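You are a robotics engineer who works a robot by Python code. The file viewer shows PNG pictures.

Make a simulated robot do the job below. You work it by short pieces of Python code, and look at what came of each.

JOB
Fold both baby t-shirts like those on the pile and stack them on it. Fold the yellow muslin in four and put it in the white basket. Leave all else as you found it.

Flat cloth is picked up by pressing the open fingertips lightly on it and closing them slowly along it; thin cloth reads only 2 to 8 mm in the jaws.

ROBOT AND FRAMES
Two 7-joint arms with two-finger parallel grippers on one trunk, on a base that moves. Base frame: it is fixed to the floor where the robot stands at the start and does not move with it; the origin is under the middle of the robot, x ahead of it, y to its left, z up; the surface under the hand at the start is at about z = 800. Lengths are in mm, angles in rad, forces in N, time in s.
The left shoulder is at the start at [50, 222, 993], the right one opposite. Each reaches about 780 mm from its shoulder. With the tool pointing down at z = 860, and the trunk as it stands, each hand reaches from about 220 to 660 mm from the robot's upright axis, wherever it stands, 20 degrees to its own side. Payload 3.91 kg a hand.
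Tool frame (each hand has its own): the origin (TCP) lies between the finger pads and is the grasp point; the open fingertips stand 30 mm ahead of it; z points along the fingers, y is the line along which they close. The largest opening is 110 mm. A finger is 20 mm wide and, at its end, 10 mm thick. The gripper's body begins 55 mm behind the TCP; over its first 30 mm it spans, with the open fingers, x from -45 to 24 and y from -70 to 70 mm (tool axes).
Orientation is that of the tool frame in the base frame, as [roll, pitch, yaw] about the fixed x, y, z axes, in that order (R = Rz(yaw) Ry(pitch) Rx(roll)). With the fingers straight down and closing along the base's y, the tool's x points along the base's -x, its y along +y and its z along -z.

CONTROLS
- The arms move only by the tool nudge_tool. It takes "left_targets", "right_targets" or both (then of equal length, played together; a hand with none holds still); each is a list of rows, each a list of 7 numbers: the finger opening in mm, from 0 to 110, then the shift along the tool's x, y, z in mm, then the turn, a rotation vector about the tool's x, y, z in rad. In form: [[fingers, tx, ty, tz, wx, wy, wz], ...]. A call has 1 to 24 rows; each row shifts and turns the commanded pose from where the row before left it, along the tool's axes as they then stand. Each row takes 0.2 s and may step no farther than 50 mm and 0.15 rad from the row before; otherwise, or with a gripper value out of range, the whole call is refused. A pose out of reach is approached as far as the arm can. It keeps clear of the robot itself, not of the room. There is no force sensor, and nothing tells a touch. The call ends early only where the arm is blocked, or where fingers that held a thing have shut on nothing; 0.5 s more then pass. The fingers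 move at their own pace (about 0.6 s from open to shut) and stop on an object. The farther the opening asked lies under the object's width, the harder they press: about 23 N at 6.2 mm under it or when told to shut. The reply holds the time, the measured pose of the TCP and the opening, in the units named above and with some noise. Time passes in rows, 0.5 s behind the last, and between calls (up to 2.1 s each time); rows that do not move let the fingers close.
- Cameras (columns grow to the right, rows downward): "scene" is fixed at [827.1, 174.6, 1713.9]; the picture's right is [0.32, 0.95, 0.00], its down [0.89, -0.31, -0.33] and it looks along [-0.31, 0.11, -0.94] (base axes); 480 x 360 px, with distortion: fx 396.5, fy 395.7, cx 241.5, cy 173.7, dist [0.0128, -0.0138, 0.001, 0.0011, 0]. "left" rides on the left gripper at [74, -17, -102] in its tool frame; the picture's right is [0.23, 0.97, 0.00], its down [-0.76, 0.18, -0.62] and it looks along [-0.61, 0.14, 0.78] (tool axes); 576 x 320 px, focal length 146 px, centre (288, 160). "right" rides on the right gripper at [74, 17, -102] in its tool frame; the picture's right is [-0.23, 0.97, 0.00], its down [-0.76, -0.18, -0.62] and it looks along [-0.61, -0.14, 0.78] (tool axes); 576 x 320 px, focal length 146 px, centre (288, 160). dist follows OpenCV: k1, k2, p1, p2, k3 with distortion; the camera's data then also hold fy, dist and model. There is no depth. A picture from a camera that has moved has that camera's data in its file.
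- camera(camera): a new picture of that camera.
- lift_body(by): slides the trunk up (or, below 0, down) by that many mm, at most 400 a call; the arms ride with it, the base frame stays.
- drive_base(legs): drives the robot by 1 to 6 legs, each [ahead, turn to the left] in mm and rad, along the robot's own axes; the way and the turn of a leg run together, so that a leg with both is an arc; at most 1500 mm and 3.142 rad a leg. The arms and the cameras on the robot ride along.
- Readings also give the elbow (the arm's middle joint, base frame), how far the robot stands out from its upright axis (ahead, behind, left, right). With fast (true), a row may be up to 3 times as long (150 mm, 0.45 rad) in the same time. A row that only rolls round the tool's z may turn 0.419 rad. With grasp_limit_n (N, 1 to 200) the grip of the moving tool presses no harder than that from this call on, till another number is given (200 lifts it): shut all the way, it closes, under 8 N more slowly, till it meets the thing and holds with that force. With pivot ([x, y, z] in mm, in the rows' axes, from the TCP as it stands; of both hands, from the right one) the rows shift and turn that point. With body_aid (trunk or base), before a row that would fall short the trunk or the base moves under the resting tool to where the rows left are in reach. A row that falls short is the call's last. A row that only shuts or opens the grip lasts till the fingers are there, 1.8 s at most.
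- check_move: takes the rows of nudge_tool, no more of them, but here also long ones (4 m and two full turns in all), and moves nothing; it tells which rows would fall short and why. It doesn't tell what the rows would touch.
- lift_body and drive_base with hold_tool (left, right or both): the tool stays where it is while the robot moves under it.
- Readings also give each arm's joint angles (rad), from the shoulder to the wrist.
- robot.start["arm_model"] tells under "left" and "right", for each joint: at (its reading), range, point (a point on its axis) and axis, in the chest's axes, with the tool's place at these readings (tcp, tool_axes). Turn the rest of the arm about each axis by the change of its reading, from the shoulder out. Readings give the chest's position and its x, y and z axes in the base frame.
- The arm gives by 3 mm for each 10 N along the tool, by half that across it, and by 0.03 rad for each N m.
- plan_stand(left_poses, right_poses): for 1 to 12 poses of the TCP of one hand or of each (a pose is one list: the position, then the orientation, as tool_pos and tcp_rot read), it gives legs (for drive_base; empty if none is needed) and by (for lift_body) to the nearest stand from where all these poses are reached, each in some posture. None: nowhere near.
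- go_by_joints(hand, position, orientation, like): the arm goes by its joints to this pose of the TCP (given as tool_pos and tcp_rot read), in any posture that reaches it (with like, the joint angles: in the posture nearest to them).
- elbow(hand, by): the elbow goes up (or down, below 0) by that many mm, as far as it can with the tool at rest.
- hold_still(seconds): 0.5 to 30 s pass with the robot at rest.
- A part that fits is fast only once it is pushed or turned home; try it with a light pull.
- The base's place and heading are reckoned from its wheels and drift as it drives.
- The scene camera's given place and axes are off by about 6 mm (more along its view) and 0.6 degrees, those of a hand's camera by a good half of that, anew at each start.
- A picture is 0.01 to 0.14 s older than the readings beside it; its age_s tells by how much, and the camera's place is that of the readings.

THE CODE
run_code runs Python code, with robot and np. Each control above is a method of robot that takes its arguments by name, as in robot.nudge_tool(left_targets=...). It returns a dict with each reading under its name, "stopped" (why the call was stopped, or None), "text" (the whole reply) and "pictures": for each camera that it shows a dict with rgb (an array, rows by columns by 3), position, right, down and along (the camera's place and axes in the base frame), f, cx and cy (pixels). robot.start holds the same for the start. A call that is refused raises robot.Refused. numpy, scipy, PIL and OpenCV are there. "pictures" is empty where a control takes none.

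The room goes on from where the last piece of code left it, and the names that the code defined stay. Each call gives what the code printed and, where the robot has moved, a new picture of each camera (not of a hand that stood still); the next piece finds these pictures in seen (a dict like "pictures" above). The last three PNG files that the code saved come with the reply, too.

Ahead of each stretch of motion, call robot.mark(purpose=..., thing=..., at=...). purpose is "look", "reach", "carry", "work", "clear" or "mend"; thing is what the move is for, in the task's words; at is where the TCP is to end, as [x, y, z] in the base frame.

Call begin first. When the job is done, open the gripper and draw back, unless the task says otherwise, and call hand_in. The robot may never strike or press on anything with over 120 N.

Request:
begin()

```text
The code runs in /workdir/runs/start0.
t: 0.0
left_tool_pos: [293.2, 439.7, 989.0]
left_tcp_rot: [3.142, -0.002, -3.142]
left_grip_width: 109.9
left_joint angles: [0.428, 1.995, -0.091, 1.89, 2.061, -1.777, 0.258]
left_elbow: [18.0, 494.0, 1111.0]
right_tool_pos: [465.1, 8.7, 1025.2]
right_tcp_rot: [-3.142, 0.0, -3.14]
right_grip_width: 109.9
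right_joint angles: [2.213, 0.049, -1.847, 1.07, -0.901, 1.693, -2.171]
right_elbow: [292.0, -217.0, 1168.0]
trunk travel left (down, up): [-235.0, 247.0]
robot x, y, heading: [-0.2, 0.5, 0.002]
stands out: [510.0, 290.0, 560.0, 290.0]
chest position: [0.0, 0.0, 993.4]
chest axes: [[1.0, 0.0, 0.0], [0.0, 1.0, 0.0], [0.0, 0.0, 1.0]]
at 0 s; pictures: scene, right, left
```

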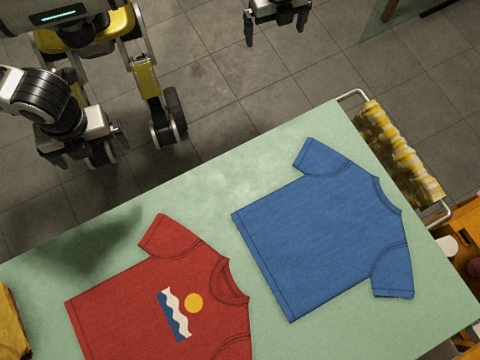

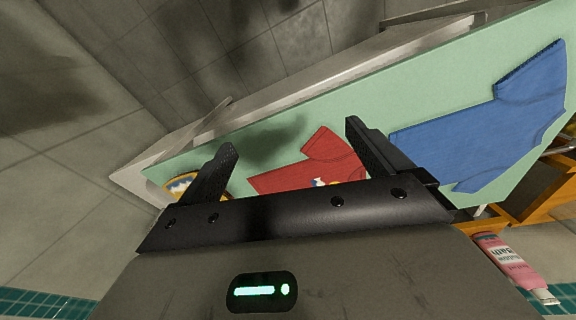

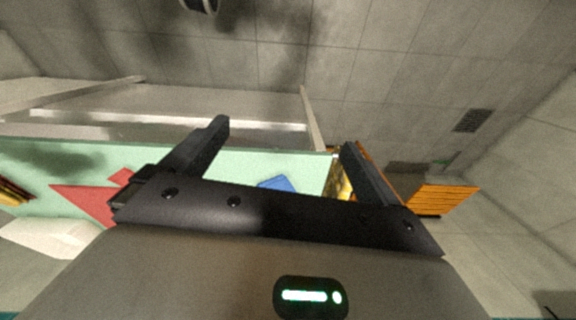

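```python
from PIL import Image
import numpy as np, cv2, json
print(robot.start.keys())
for k,v in robot.start.items():
    if k not in ('pictures','text'): print(k, v)
for c,p in robot.start['pictures'].items():
    print(c,{k:v for k,v in p.items() if k!='rgb'})
    im=Image.fromarray(p['rgb']); s=3
    im.resize((im.width*s,im.height*s),Image.LANCZOS).save(f's_{c}.png')
```

```text
dict_keys(['stopped', 'text', 't', 'left_tool_pos', 'left_tcp_rot', 'left_grip_width', 'left_joint angles', 'left_elbow', 'right_tool_pos', 'right_tcp_rot', 'right_grip_width', 'right_joint angles', 'right_elbow', 'trunk travel left (down, up)', 'robot x, y, heading', 'stands out', 'chest position', 'chest axes', 'pictures', 'arm_model'])
stopped None
t 0.0
left_tool_pos [293.2, 439.7, 989.0]
left_tcp_rot [3.142, -0.002, -3.142]
left_grip_width 109.9
left_joint angles [0.428, 1.995, -0.091, 1.89, 2.061, -1.777, 0.258]
left_elbow [18.0, 494.0, 1111.0]
right_tool_pos [465.1, 8.7, 1025.2]
right_tcp_rot [-3.142, 0.0, -3.14]
right_grip_width 109.9
right_joint angles [2.213, 0.049, -1.847, 1.07, -0.901, 1.693, -2.171]
right_elbow [292.0, -217.0, 1168.0]
trunk travel left (down, up) [-235.0, 247.0]
robot x, y, heading [-0.2, 0.5, 0.002]
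stands out [510.0, 290.0, 560.0, 290.0]
chest position [0.0, 0.0, 993.4]
chest axes [[1.0, 0.0, 0.0], [0.0, 1.0, 0.0], [0.0, 0.0, 1.0]]
arm_model {'left': {'at': [0.42726, 1.99421, -0.09128, 1.89019, 2.06071, -1.77587, 0.25883], 'range': [[-1.15192, 2.96706], [-0.40143, 2.56563], [-2.56563, 2.56563], [0.03491, 2.51327], [-2.86234, 2.86234], [-2.00713, 2.00713], [-3.00197, 3.00197]], 'point': [[50.0, 157.8, 0.0], [50.0, 222.2, 0.0], [34.8, 303.6, 33.4], [18.1, 494.3, 118.0], [108.1, 488.7, 145.9], [293.4, 439.6, 185.6], [293.4, 439.6, 130.6]], 'axis': [[0.0, -1.0, 0.0], [0.9101, 0.0, 0.4144], [0.1703, -0.9117, -0.374], [0.2933, 0.4092, -0.864], [-0.9466, 0.2508, -0.2025], [-0.2561, -0.9667, 0.0], [0.0011, -0.0003, 1.0]], 'slides': [False, False, False, False, False, False, False], 'tcp': [293.2, 439.7, -4.4], 'tool_axes': [[-1.0, 0.0002, 0.0011], [0.0002, 1.0, 0.0003], [-0.0011, 0.0003, -1.0]]}, 'right': {'at': [2.21378, 0.04817, -1.84621, 1.06919, -0.89989, 1.69279, -2.17119], 'range': [[-1.15192, 2.96706], [-0.40143, 2.56563], [-2.56563, 2.56563], [0.03491, 2.51327], [-2.86234, 2.86234], [-2.00713, 2.00713], [-3.00197, 3.00197]], 'point': [[50.0, -157.8, 0.0], [50.0, -222.2, 0.0], [121.4, -226.5, 53.5], [291.9, -217.3, 174.4], [355.6, -151.9, 198.0], [465.2, 8.6, 221.8], [465.2, 8.7, 166.8]], 'axis': [[0.0, -1.0, 0.0], [0.5996, 0.0, -0.8003], [0.7993, -0.0481, 0.5989], [-0.5666, 0.2716, 0.778], [0.5598, 0.8197, 0.1215], [-0.8259, 0.5639, 0.0008], [-0.0007, 0.0003, -1.0]], 'slides': [False, False, False, False, False, False, False], 'tcp': [465.1, 8.7, 31.8], 'tool_axes': [[-1.0, -0.0013, 0.0007], [-0.0013, 1.0, 0.0004], [-0.0007, 0.0003, -1.0]]}}
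scene {'position': array([ 827.1,  174.6, 1713.9]), 'right': array([0.3234, 0.9462, 0.    ]), 'down': array([ 0.8938, -0.3055, -0.3282]), 'along': array([-0.3105,  0.1061, -0.9446]), 'f': 396.5, 'cx': 241.5, 'cy': 173.7, 'fy': 395.7, 'dist': array([ 0.0128, -0.0138,  0.001 ,  0.0011,  0.    ]), 'model': 'radial', 'age_s': 0.037}
right {'position': array([ 390.9,   25.6, 1126.6]), 'right': array([ 2.253e-01,  9.743e-01, -6.000e-04]), 'down': array([ 0.7623, -0.1759,  0.6229]), 'along': array([ 0.6068, -0.1409, -0.7823]), 'f': 146.3, 'cx': 288.0, 'cy': 160.0, 'age_s': 0.028}
left {'position': array([ 219.9,  422.9, 1091.1]), 'right': array([-2.277e-01,  9.737e-01, -4.000e-04]), 'down': array([0.7622, 0.1785, 0.6223]), 'along': array([ 0.6059,  0.1415, -0.7828]), 'f': 146.3, 'cx': 288.0, 'cy': 160.0, 'age_s': 0.047}
at 0 s; pictures: s_scene.png, s_right.png, s_left.png
```

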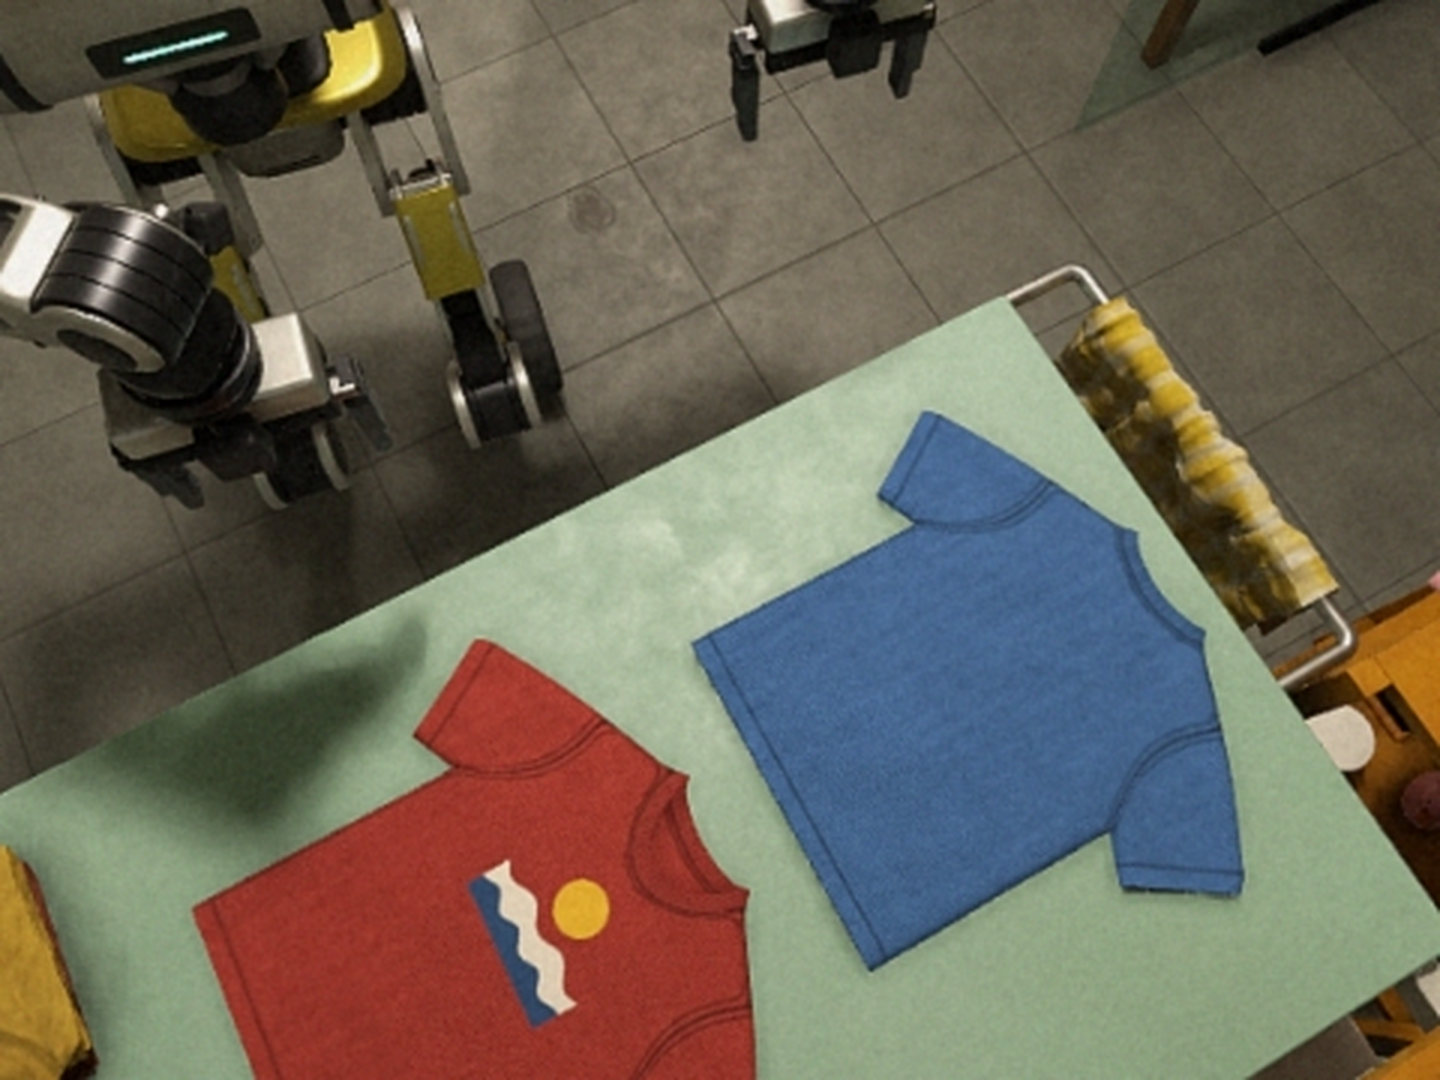

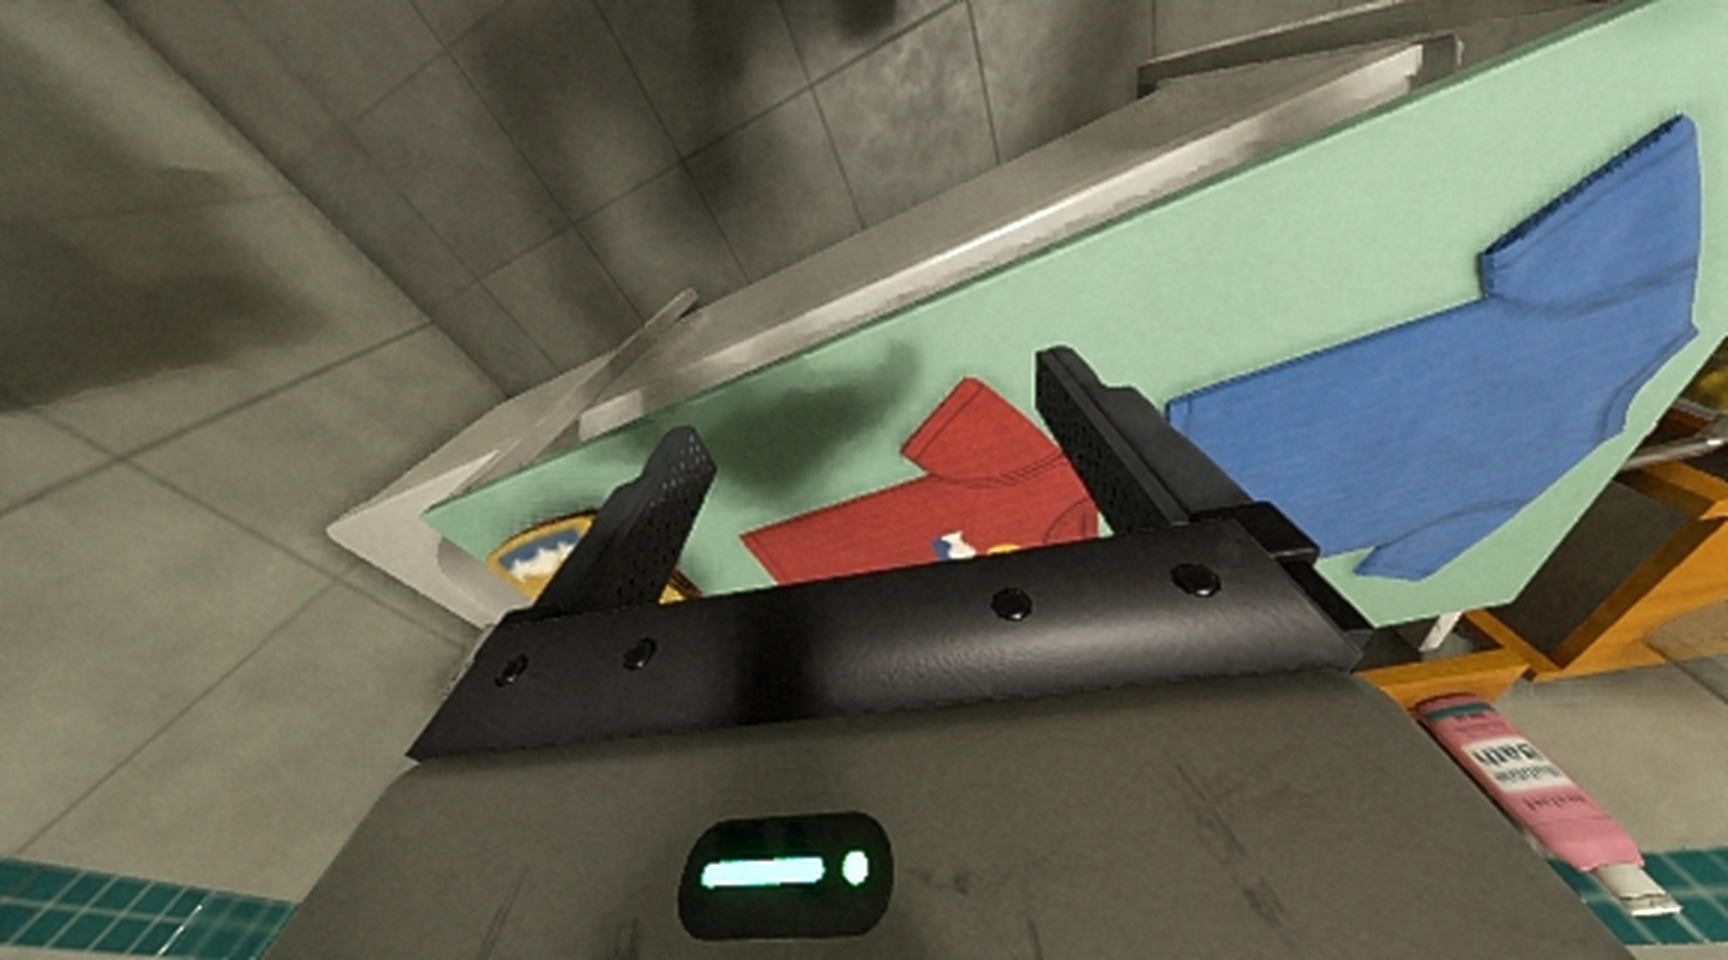

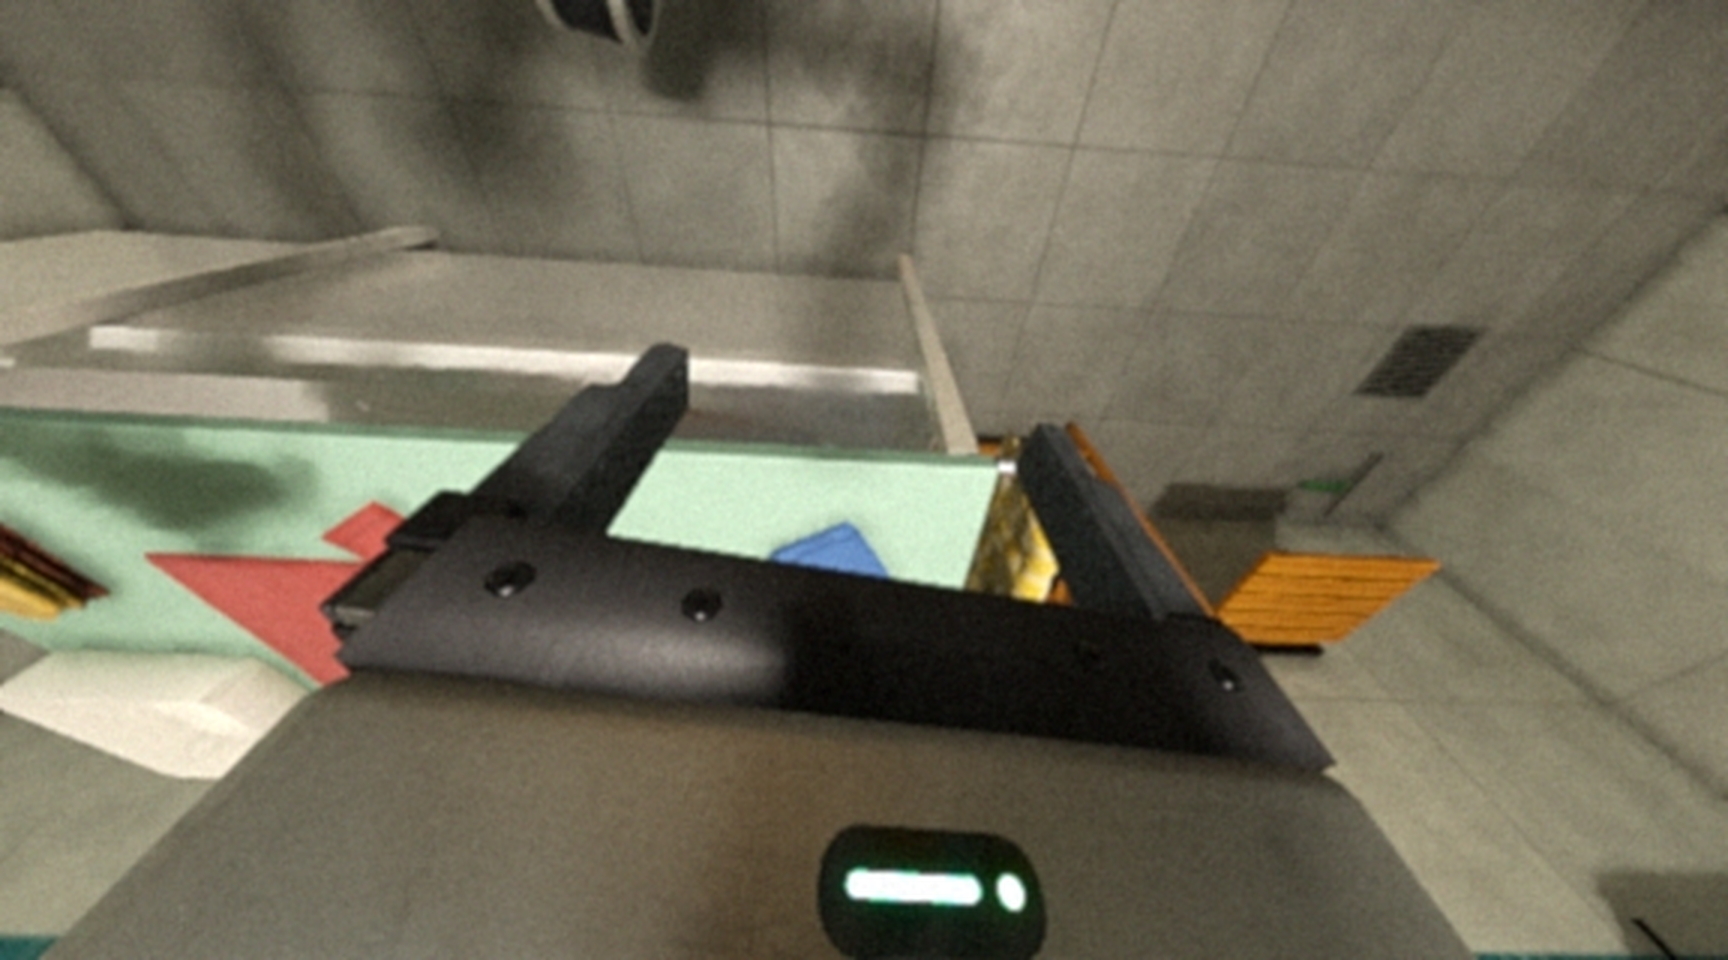

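```python
from PIL import ImageDraw
from scipy.spatial.transform import Rotation as Rot
def proj(p,P):
    P=np.asarray(P,float); d=P-np.array(p['position'])
    z=d@np.array(p['along']); x=d@np.array(p['right'])/z; y=d@np.array(p['down'])/z
    if 'dist' in p and p['dist'] is not None:
        k1,k2,p1,p2,k3=p['dist']; r2=x*x+y*y
        rad=1+k1*r2+k2*r2*r2+k3*r2**3
        x,y=x*rad+2*p1*x*y+p2*(r2+2*x*x), y*rad+p1*(r2+2*y*y)+2*p2*x*y
        bad=(r2>1.2)
    else: bad=np.zeros_like(z,bool)
    u=p['f']*x+p['cx']; v=p.get('fy',p['f'])*y+p['cy']
    bad=bad|(z<=1)
    return np.where(bad,-1e4,u),np.where(bad,-1e4,v)
def ray(p,u,v):
    x=(u-p['cx'])/p['f']; y=(v-p['cy'])/p.get('fy',p['f'])
    if 'dist' in p and p['dist'] is not None:
        K=np.eye(3)
        x,y=cv2.undistortPoints(np.array([[[x,y]]],float),K,np.array(p['dist'],float))[0,0]
    d=x*np.array(p['right'])+y*np.array(p['down'])+np.array(p['along'])
    return d/np.linalg.norm(d)
def onz(p,u,v,z=800):
    d=ray(p,u,v); o=np.array(p['position']); return o+d*(z-o[2])/d[2]
def tri(obs):
    A=np.zeros((3,3)); b=np.zeros(3)
    for p,u,v in obs:
        d=ray(p,u,v); M=np.eye(3)-np.outer(d,d); A+=M; b+=M@np.array(p['position'])
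    X=np.linalg.solve(A,b)
    res=[np.linalg.norm((np.eye(3)-np.outer(ray(p,u,v),ray(p,u,v)))@(X-np.array(p['position']))) for p,u,v in obs]
    return X.round(1),np.round(res,1)
def ortho(p,xr=(400,1300),yr=(-800,800),z=800,s=1.0,grid=100,name=None,marks=()):
    # top-down: picture up = +x, picture left = +y
    xs=xr[1]-np.arange(int((xr[1]-xr[0])*s))/s; ys=yr[1]-np.arange(int((yr[1]-yr[0])*s))/s
    X,Y=np.meshgrid(xs,ys,indexing='ij')
    u,v=proj(p,np.stack([X,Y,np.full_like(X,z)],-1))
    out=cv2.remap(p['rgb'],u.astype(np.float32),v.astype(np.float32),cv2.INTER_CUBIC)
    im=Image.fromarray(out); d=ImageDraw.Draw(im,'RGBA')
    if grid:
        for x in range(int(np.ceil(xr[0]/grid))*grid,int(xr[1])+1,grid):
            r=(xr[1]-x)*s; d.line([(0,r),(im.width,r)],fill=(255,255,255,70)); d.text((2,r+1),str(x),fill=(255,255,0,255))
        for y in range(int(np.ceil(yr[0]/grid))*grid,int(yr[1])+1,grid):
            c=(yr[1]-y)*s; d.line([(c,0),(c,im.height)],fill=(255,255,255,70)); d.text((c+2,2),str(y),fill=(0,255,255,255))
    for m in marks:
        c=(yr[1]-m[1])*s; r=(xr[1]-m[0])*s; d.ellipse([c-3,r-3,c+3,r+3],outline=(255,0,255,255))
    if name: im.save(name)
    return im
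def big(p,name,s=3,box=None):
    im=Image.fromarray(p['rgb'])
    if box: im=im.crop(box)
    im.resize((im.width*s,im.height*s),Image.LANCZOS).save(name)
P0=robot.start['pictures']
for c in P0: ortho(P0[c],xr=(300,1200),yr=(-900,800),name=f'o_{c}.png')
S=P0['scene'];R=P0['right'];L=P0['left']
for n,a,b,c in [('blue sleeve near tip',(930,411),(1685,115),(848,522)),('red sleeve tip',(485,640),(972,377),(375,502)),('red hem near',(193,910),(740,535),(146,555)),('blue hem near',(693,645),(1167,402),None),('table corner',(1003,296),None,(998,461))]:
    obs=[(p,q[0]/3-.33,q[1]/3-.33) for p,q in zip((S,R,L),(a,b,c)) if q]
    print(n,tri(obs))
```

```text
blue sleeve near tip (array([488.8, 470.6, 807.2]), array([2.4, 2.6, 0.5]))
red sleeve tip (array([558.4,  70. , 806.4]), array([3.3, 3.8, 0.9]))
red hem near (array([ 686.5, -181. ,  803.3]), array([4.8, 4.4, 2.8]))
blue hem near (array([615.1, 222.5, 807.4]), array([3.4, 3.4]))
table corner (array([403.7, 577.9, 793.5]), array([1.9, 1.9]))
at 0 s; pictures: o_scene.png, o_right.png, o_left.png
```

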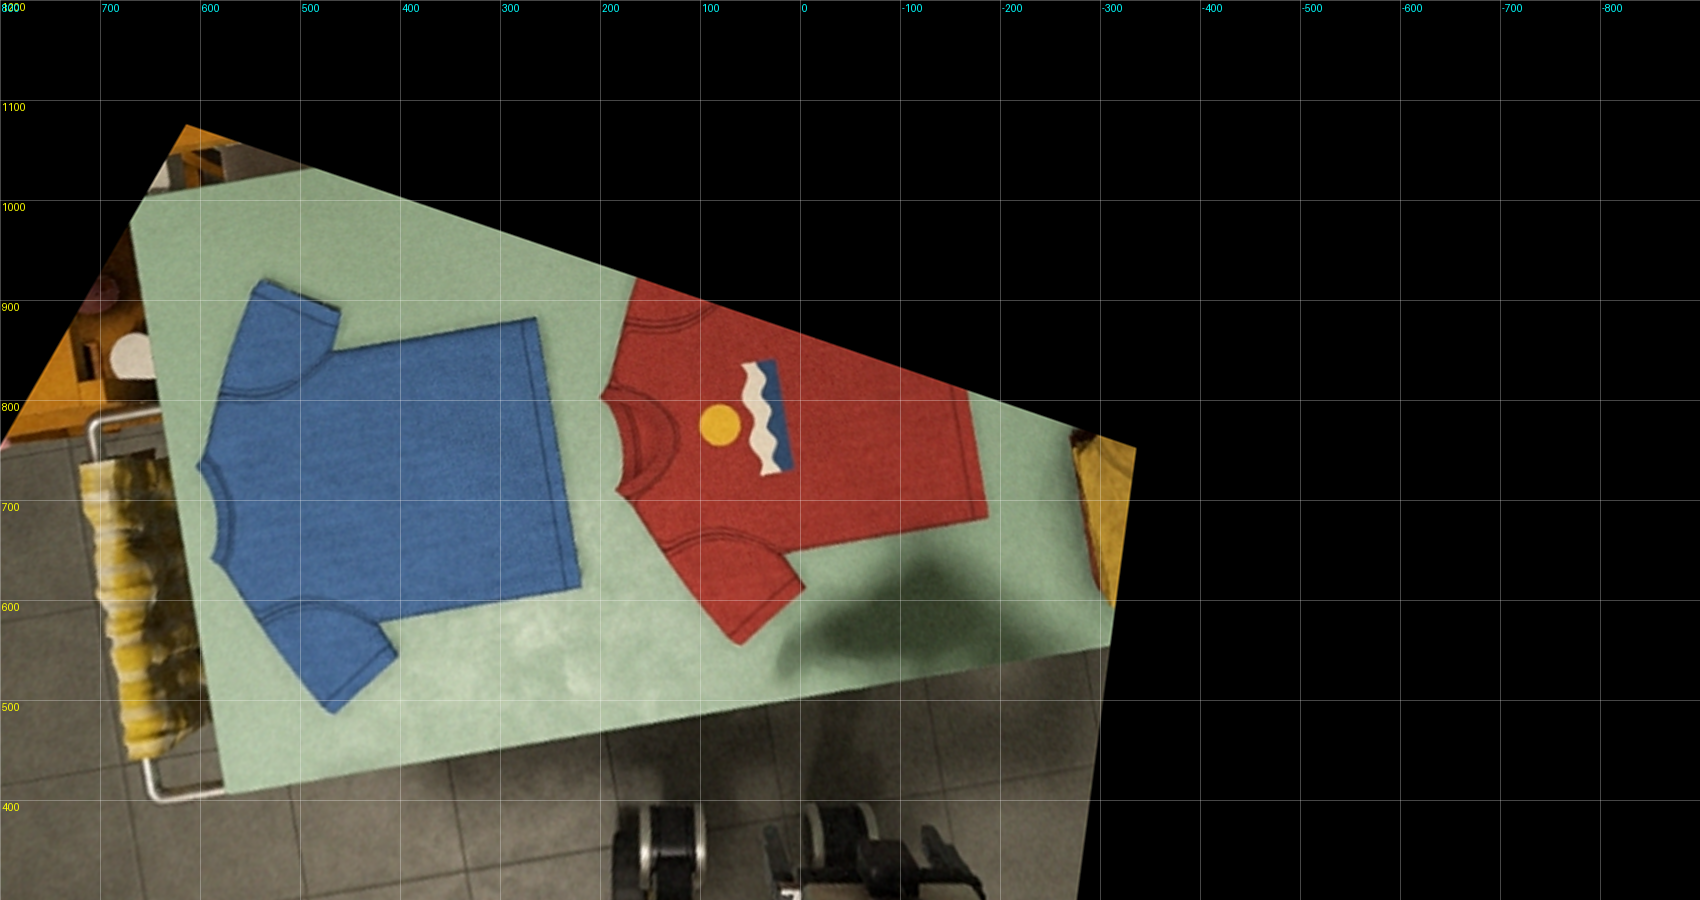

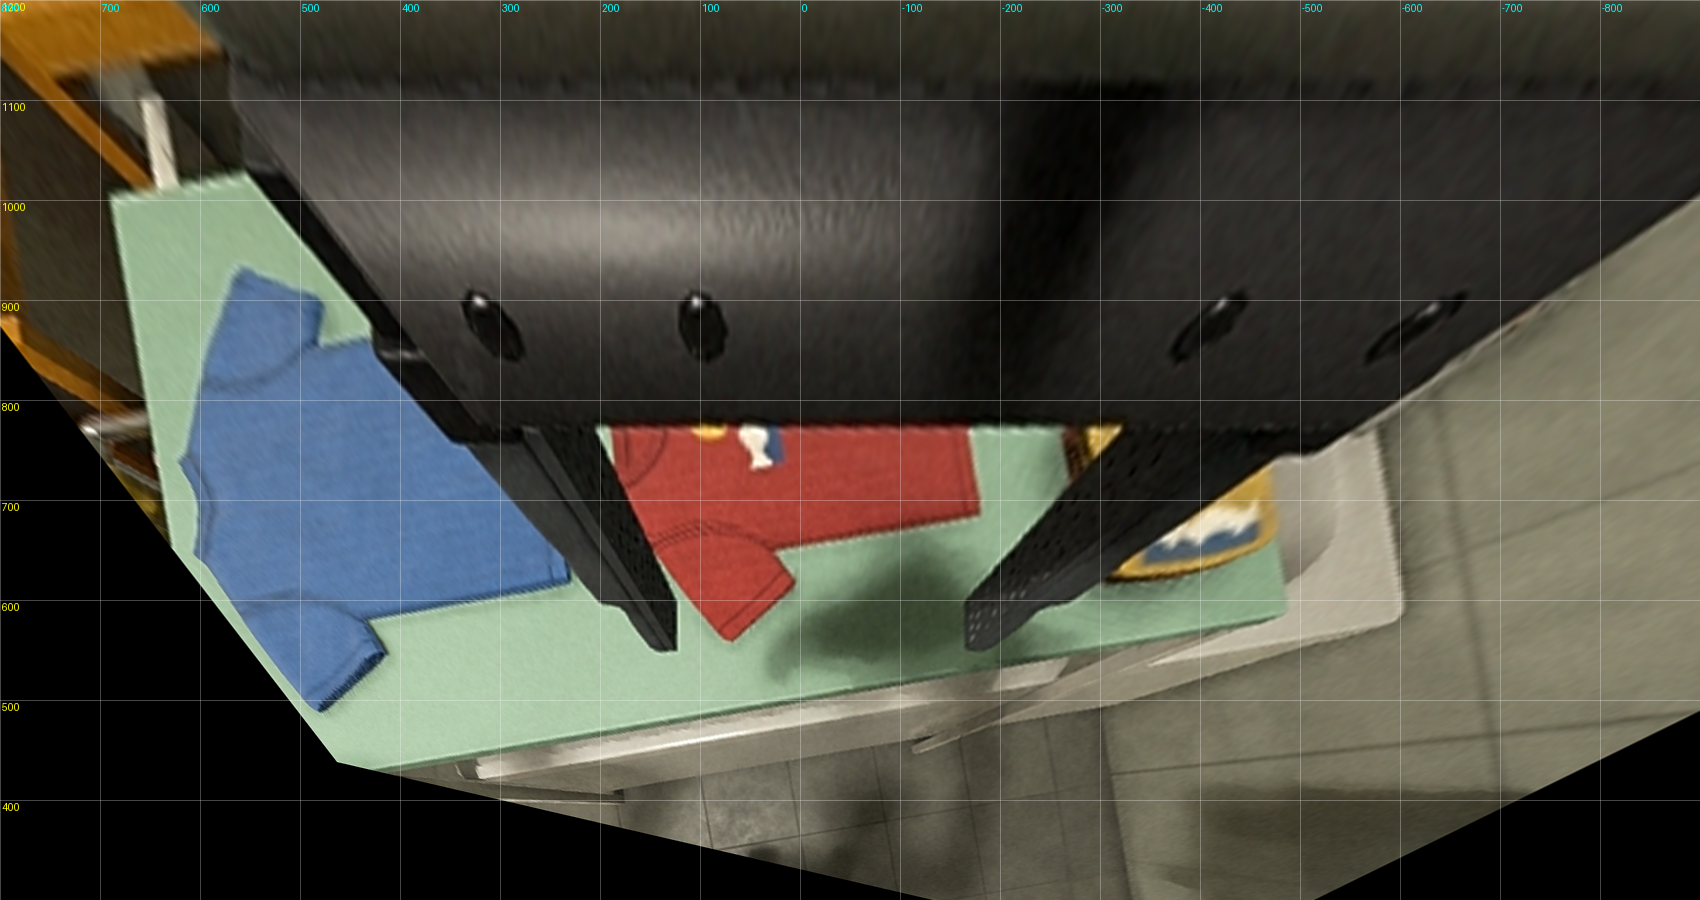

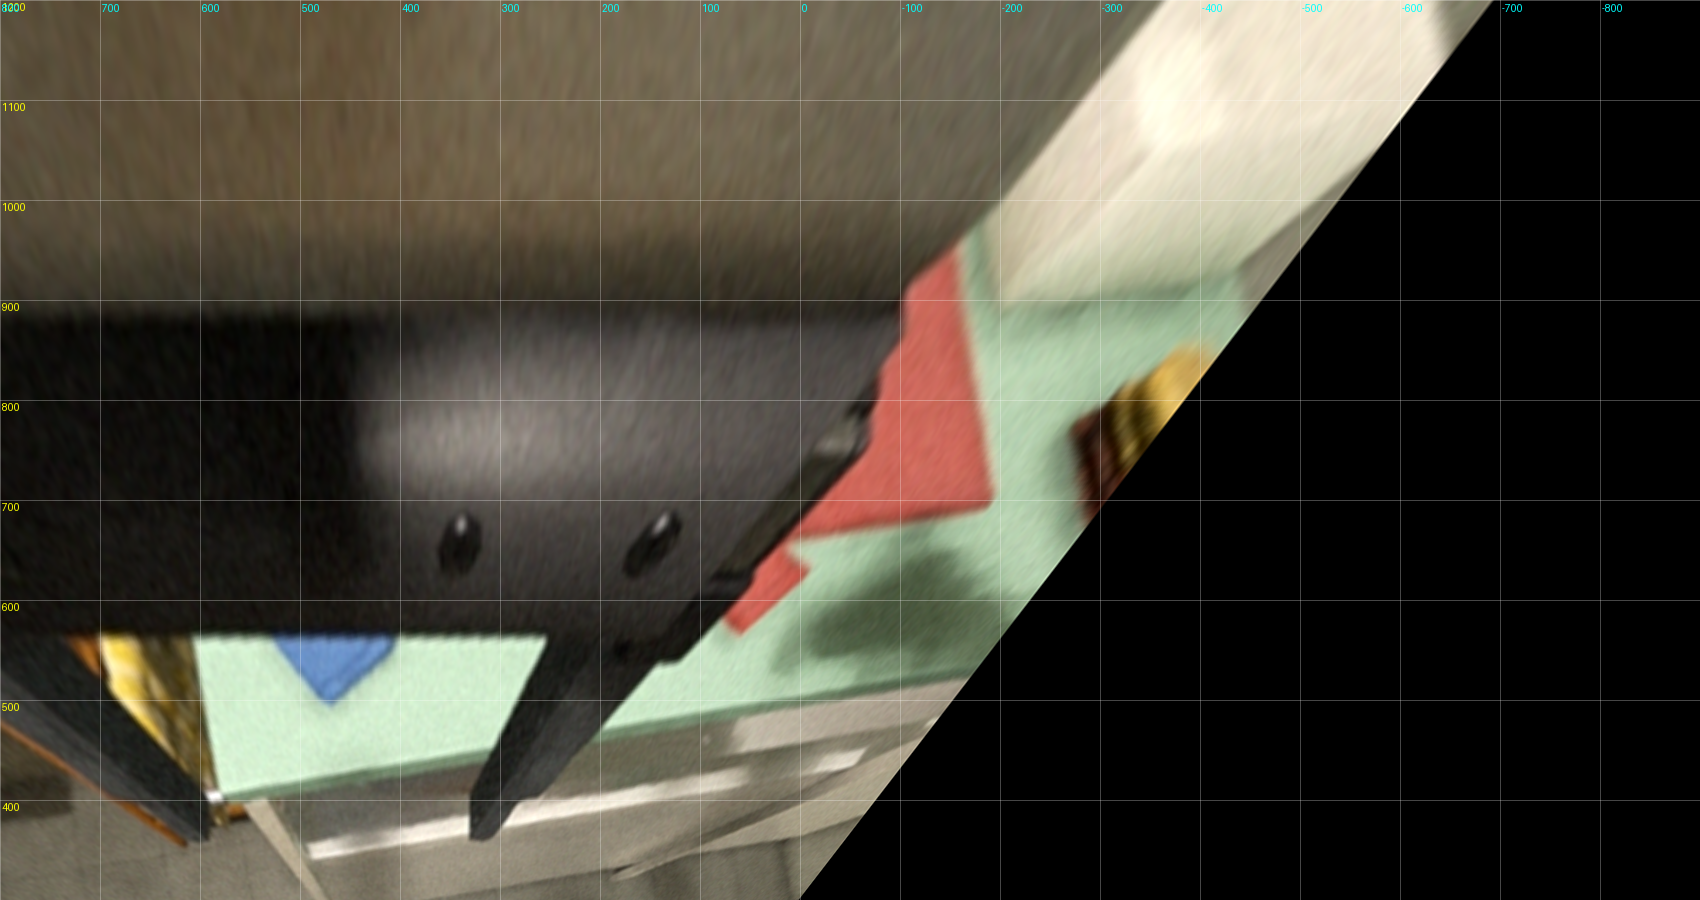

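```python
print(robot.start['text'])
for z in (0,100,200,300,400): print(z,'knee',onz(S,490/3,440/3,z).round(),'Lcam',onz(L,600/3,35/3,z).round(),'tyre',onz(S,540/3,400/3,z).round(),onz(S,505/3,262/3,z).round())
print(tri([(S,495/3,425/3),(L,600/3,25/3)]))
# table leg foot (left cam), front edge
print('leg foot',onz(L,905/3,257/3,0).round(), onz(L,430/3,235/3,0).round(), onz(R,690/3,292/3,0).round(),onz(R,1143/3,75/3,0).round())
for q in [(0,795),(500,546),(1003,296),(1440,930),(1215,1080)]: print(q,onz(S,q[0]/3-.33,q[1]/3-.33,800).round(1))
big(S,'a.png',6,(130,60,220,170))
big(R,'b.png',8,(110,140,260,230))
big(L,'c.png',8,(0,150,150,280))
print([m for m in dir(robot) if not m.startswith('_')])
```

```text
t: 0.0
left_tool_pos: [293.2, 439.7, 989.0]
left_tcp_rot: [3.142, -0.002, -3.142]
left_grip_width: 109.9
left_joint angles: [0.428, 1.995, -0.091, 1.89, 2.061, -1.777, 0.258]
left_elbow: [18.0, 494.0, 1111.0]
right_tool_pos: [465.1, 8.7, 1025.2]
right_tcp_rot: [-3.142, 0.0, -3.14]
right_grip_width: 109.9
right_joint angles: [2.213, 0.049, -1.847, 1.07, -0.901, 1.693, -2.171]
right_elbow: [292.0, -217.0, 1168.0]
trunk travel left (down, up): [-235.0, 247.0]
robot x, y, heading: [-0.2, 0.5, 0.002]
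stands out: [510.0, 290.0, 560.0, 290.0]
chest position: [0.0, 0.0, 993.4]
chest axes: [[1.0, 0.0, 0.0], [0.0, 1.0, 0.0], [0.0, 0.0, 1.0]]
0 knee [18. 64.  0.] Lcam [197. -60.   0.] tyre [-23. 157.   0.] [-283.  171.    0.]
100 knee [ 65.  70. 100.] Lcam [199. -15. 100.] tyre [ 27. 158. 100.] [-218.  171.  100.]
200 knee [112.  77. 200.] Lcam [201.  29. 200.] tyre [ 76. 159. 200.] [-153.  171.  200.]
300 knee [160.  83. 300.] Lcam [203.  73. 300.] tyre [126. 160. 300.] [-89. 172. 300.]
400 knee [207.  90. 400.] Lcam [205. 117. 400.] tyre [175. 161. 400.] [-24. 172. 400.]
(array([191.3, 106.2, 389.5]), array([8.6, 8.6]))
leg foot [416. 564.   0.] [ 612. -467.    0.] [ 596. -460.    0.] [430. 557.   0.]
(0, 795) [ 555.7 -309.5  800. ]
(500, 546) [487.1  98.3 800. ]
(1003, 296) [407.2 573.1 800. ]
(1440, 930) [989.5 664.9 800. ]
(1215, 1080) [1026.5  466.3  800. ]
['Refused', 'start']
at 0 s; pictures: a.png, b.png, c.png
```

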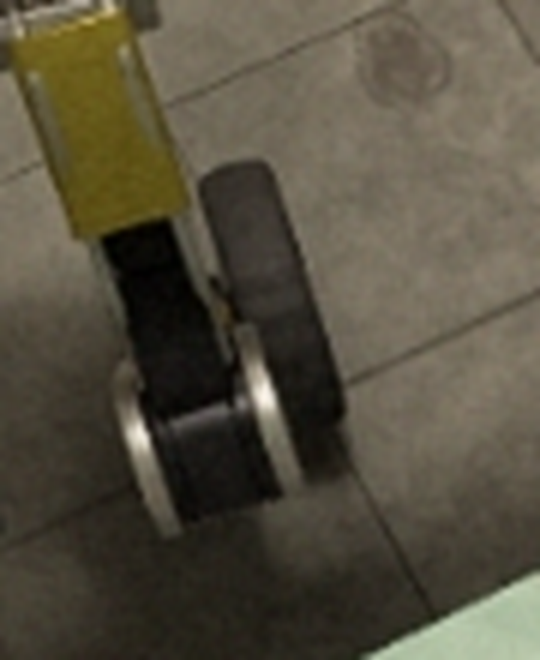

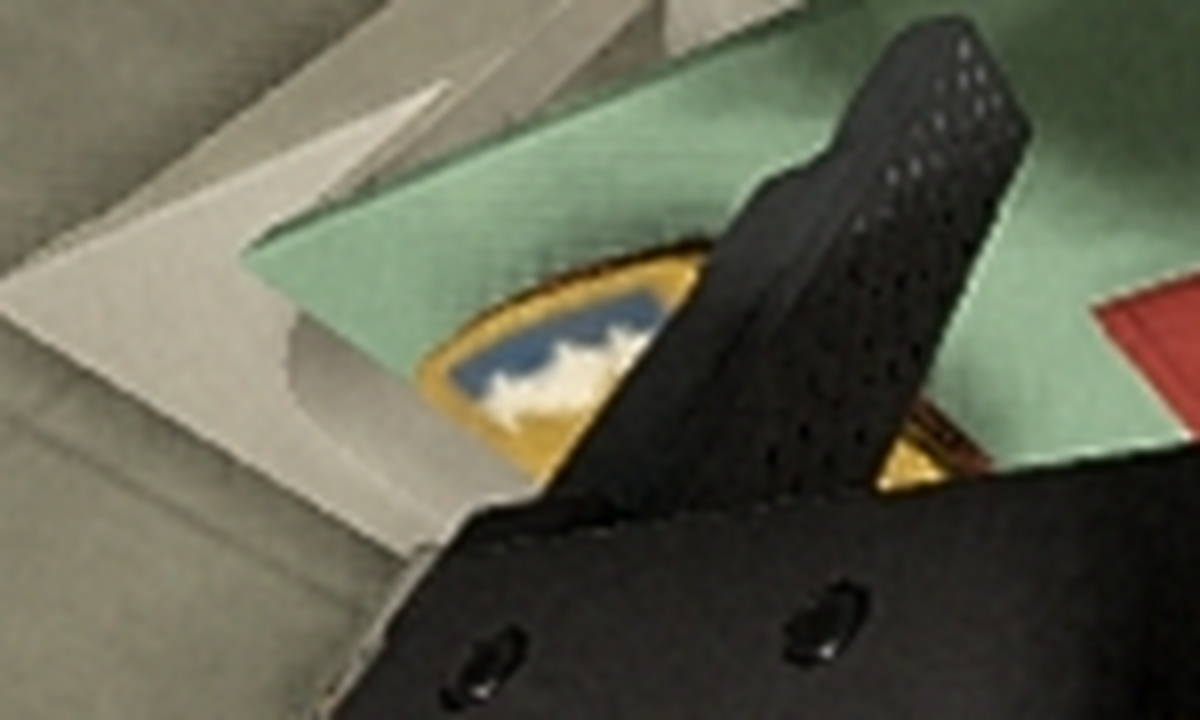

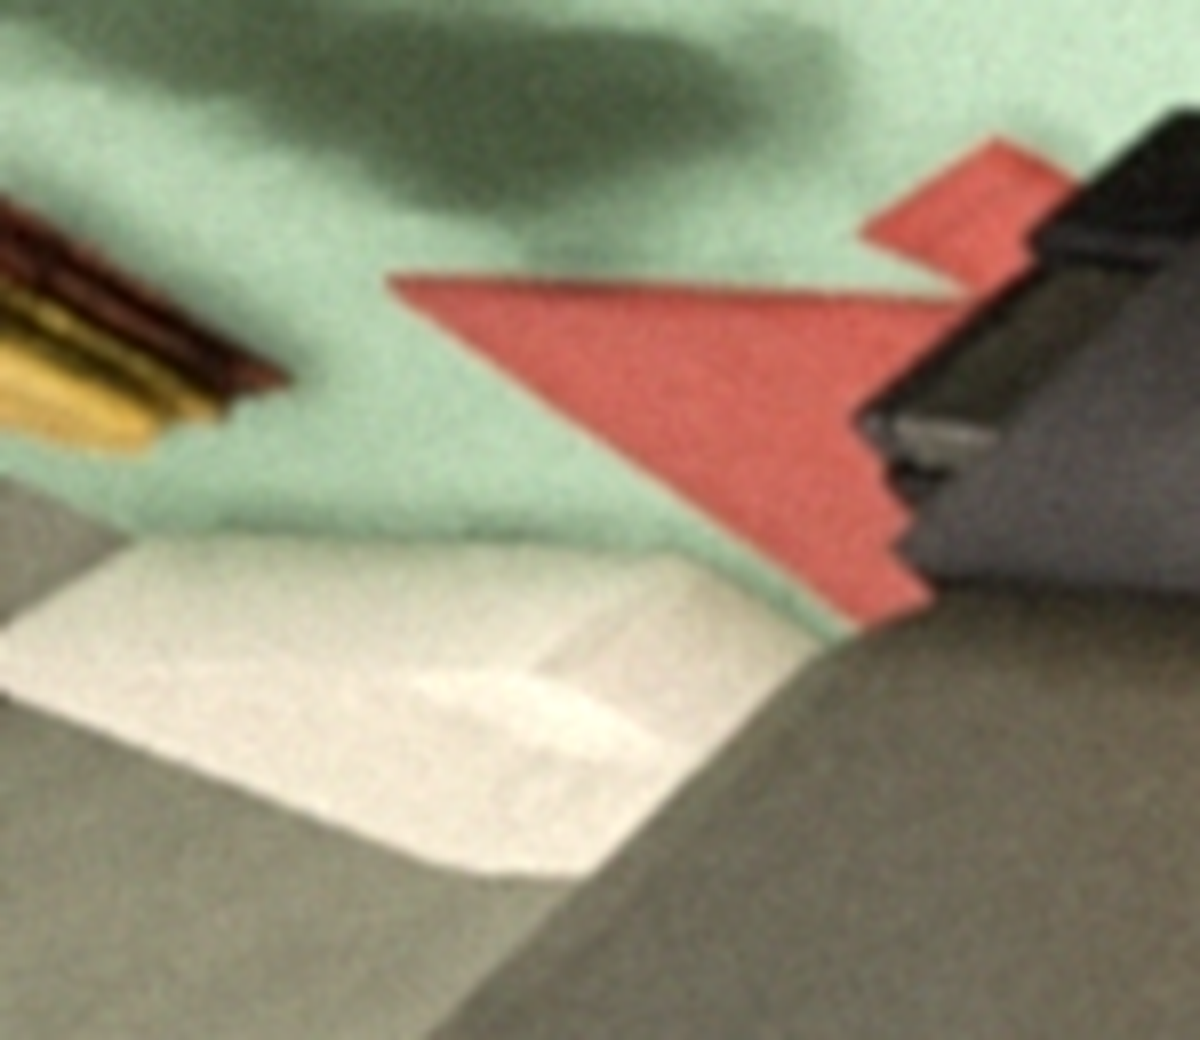

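```python
from scipy.spatial.transform import Slerp
from scipy.interpolate import CubicSpline, PchipInterpolator
TH=0.1675
R0=np.diag([-1.,1,-1])
def Rz(a): return Rot.from_euler('z',a).as_matrix()
def ori(yaw=0,tilt=0,tdir=0):
    # degrees; yaw about vertical, then fingers lean by tilt toward the horizontal direction tdir
    a=np.radians(tdir); ax=np.array([np.sin(a),-np.cos(a),0])
    return Rot.from_rotvec(ax*np.radians(tilt)).as_matrix()@Rz(np.radians(yaw))@R0
last=dict(robot.start)
def meas(h,r=None):
    r=r or last
    return np.array(r[h+'_tool_pos'],float),Rot.from_euler('xyz',r[h+'_tcp_rot']).as_matrix()
cmd={h:[*meas(h),110.] for h in ('left','right')}
def sync(hs=('left','right')):
    for h in hs: cmd[h][0],cmd[h][1]=meas(h)
def mkrows(h,traj,st=None):
    p,Rm,g=st or cmd[h]; rows=[]
    for q,Q,gg in traj:
        rows.append([float(gg),*map(float,Rm.T@(np.array(q)-p)),*map(float,Rot.from_matrix(Rm.T@Q).as_rotvec())]); p,Rm=np.array(q,float),Q
    return rows
def line(a,b,n,ease=True):
    s=np.arange(1,n+1)/n
    if ease: s=0.5*s+0.5*(1-np.cos(np.pi*s))/2
    sl=Slerp([0,1],Rot.from_matrix([a[1],b[1]]))
    return [(a[0]+(np.array(b[0])-a[0])*t,sl(min(t,1)).as_matrix(),a[2]+(b[2]-a[2])*t) for t in s]
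def show(r):
    print('t',r['t'],'stopped',r['stopped'])
    for h in ('left','right'):
        p,Rm=meas(h,r)
        print(h,p,'err',(p-cmd[h][0]).round(1),round(float(np.linalg.norm(Rot.from_matrix(cmd[h][1].T@Rm).as_rotvec())),3),'grip',r[h+'_grip_width'],'q',r[h+'_joint angles'],'elb',r[h+'_elbow'])
    print('chest',r['chest position'],'base',r['robot x, y, heading'],'out',r['stands out'])
def play(left=None,right=None,quiet=False,**kw):
    global last
    n=len(left or right)
    for i in range(0,n,24):
        a={}
        for h,t in (('left',left),('right',right)):
            if t: a[h+'_targets']=mkrows(h,t[i:i+24])
        r=robot.nudge_tool(**a,**kw); last=r
        for h,t in (('left',left),('right',right)):
            if t: e=t[i:i+24][-1]; cmd[h]=[np.array(e[0],float),e[1],e[2]]
        if r['stopped']: print(r['text']); break
    if not quiet: show(r)
    return r
tr=line(cmd['right'],(np.array([635,-375,995.]),ori(9.6,18,9.6),110),12)
print(robot.check_move(right_targets=mkrows('right',tr))['text'])
robot.mark(purpose='look',thing='pile of folded t-shirts',at=[635,-375,995])
r=play(right=tr)
print(r['text'])
LK=robot.camera(camera='right')['pictures']['right']
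big(LK,'a.png',3)
ortho(LK,xr=(500,1200),yr=(-700,0),z=850,s=1.5,name='b.png')
```

```text
right hand would fall short: row 10, 11, 12 (row 10: joint 7 at its end (1 is at the shoulder); short by 22.0 mm and 0.017 rad; another posture of the arm reaches the last pose; with body_aid the robot looks for a place from which the rows are in reach)
t 2.6 stopped None
left [293.3 439.7 988.9] err [ 0.1  0.  -0.1] 0.0 grip 109.9 q [0.428, 1.995, -0.091, 1.89, 2.061, -1.777, 0.258] elb [18.0, 494.0, 1111.0]
right [ 605.5 -310.8  999.2] err [-29.5  64.2   4.2] 0.064 grip 109.9 q [1.904, 0.592, -1.511, 0.848, -1.552, 1.681, -3.012] elb [294.0, -372.0, 1079.0]
chest [0.0, 0.1, 993.3] base [-0.2, 0.5, 0.002] out [640.0, 290.0, 560.0, 430.0]
t: 2.6
left_tool_pos: [293.3, 439.7, 988.9]
left_tcp_rot: [3.142, -0.002, -3.142]
left_grip_width: 109.9
left_joint angles: [0.428, 1.995, -0.091, 1.89, 2.061, -1.777, 0.258]
left_elbow: [18.0, 494.0, 1111.0]
right_tool_pos: [605.5, -310.8, 999.2]
right_tcp_rot: [3.138, 0.258, -3.005]
right_grip_width: 109.9
right_joint angles: [1.904, 0.592, -1.511, 0.848, -1.552, 1.681, -3.012]
right_elbow: [294.0, -372.0, 1079.0]
right hand out of reach, approached as far as the arm can: row 10 (row 10: joint 7 at its end (1 is at the shoulder); short by 22.0 mm and 0.017 rad)
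right joints allow a turn about the tool's z of: [5.934, 0.0]
trunk travel left (down, up): [-235.0, 247.0]
robot x, y, heading: [-0.2, 0.5, 0.002]
stands out: [640.0, 290.0, 560.0, 430.0]
chest position: [0.0, 0.1, 993.3]
chest axes: [[1.0, 0.0, 0.0], [0.0, 1.0, -0.0001], [0.0, 0.0001, 1.0]]
at 3 s; pictures: scene, right, a.png, b.png
```

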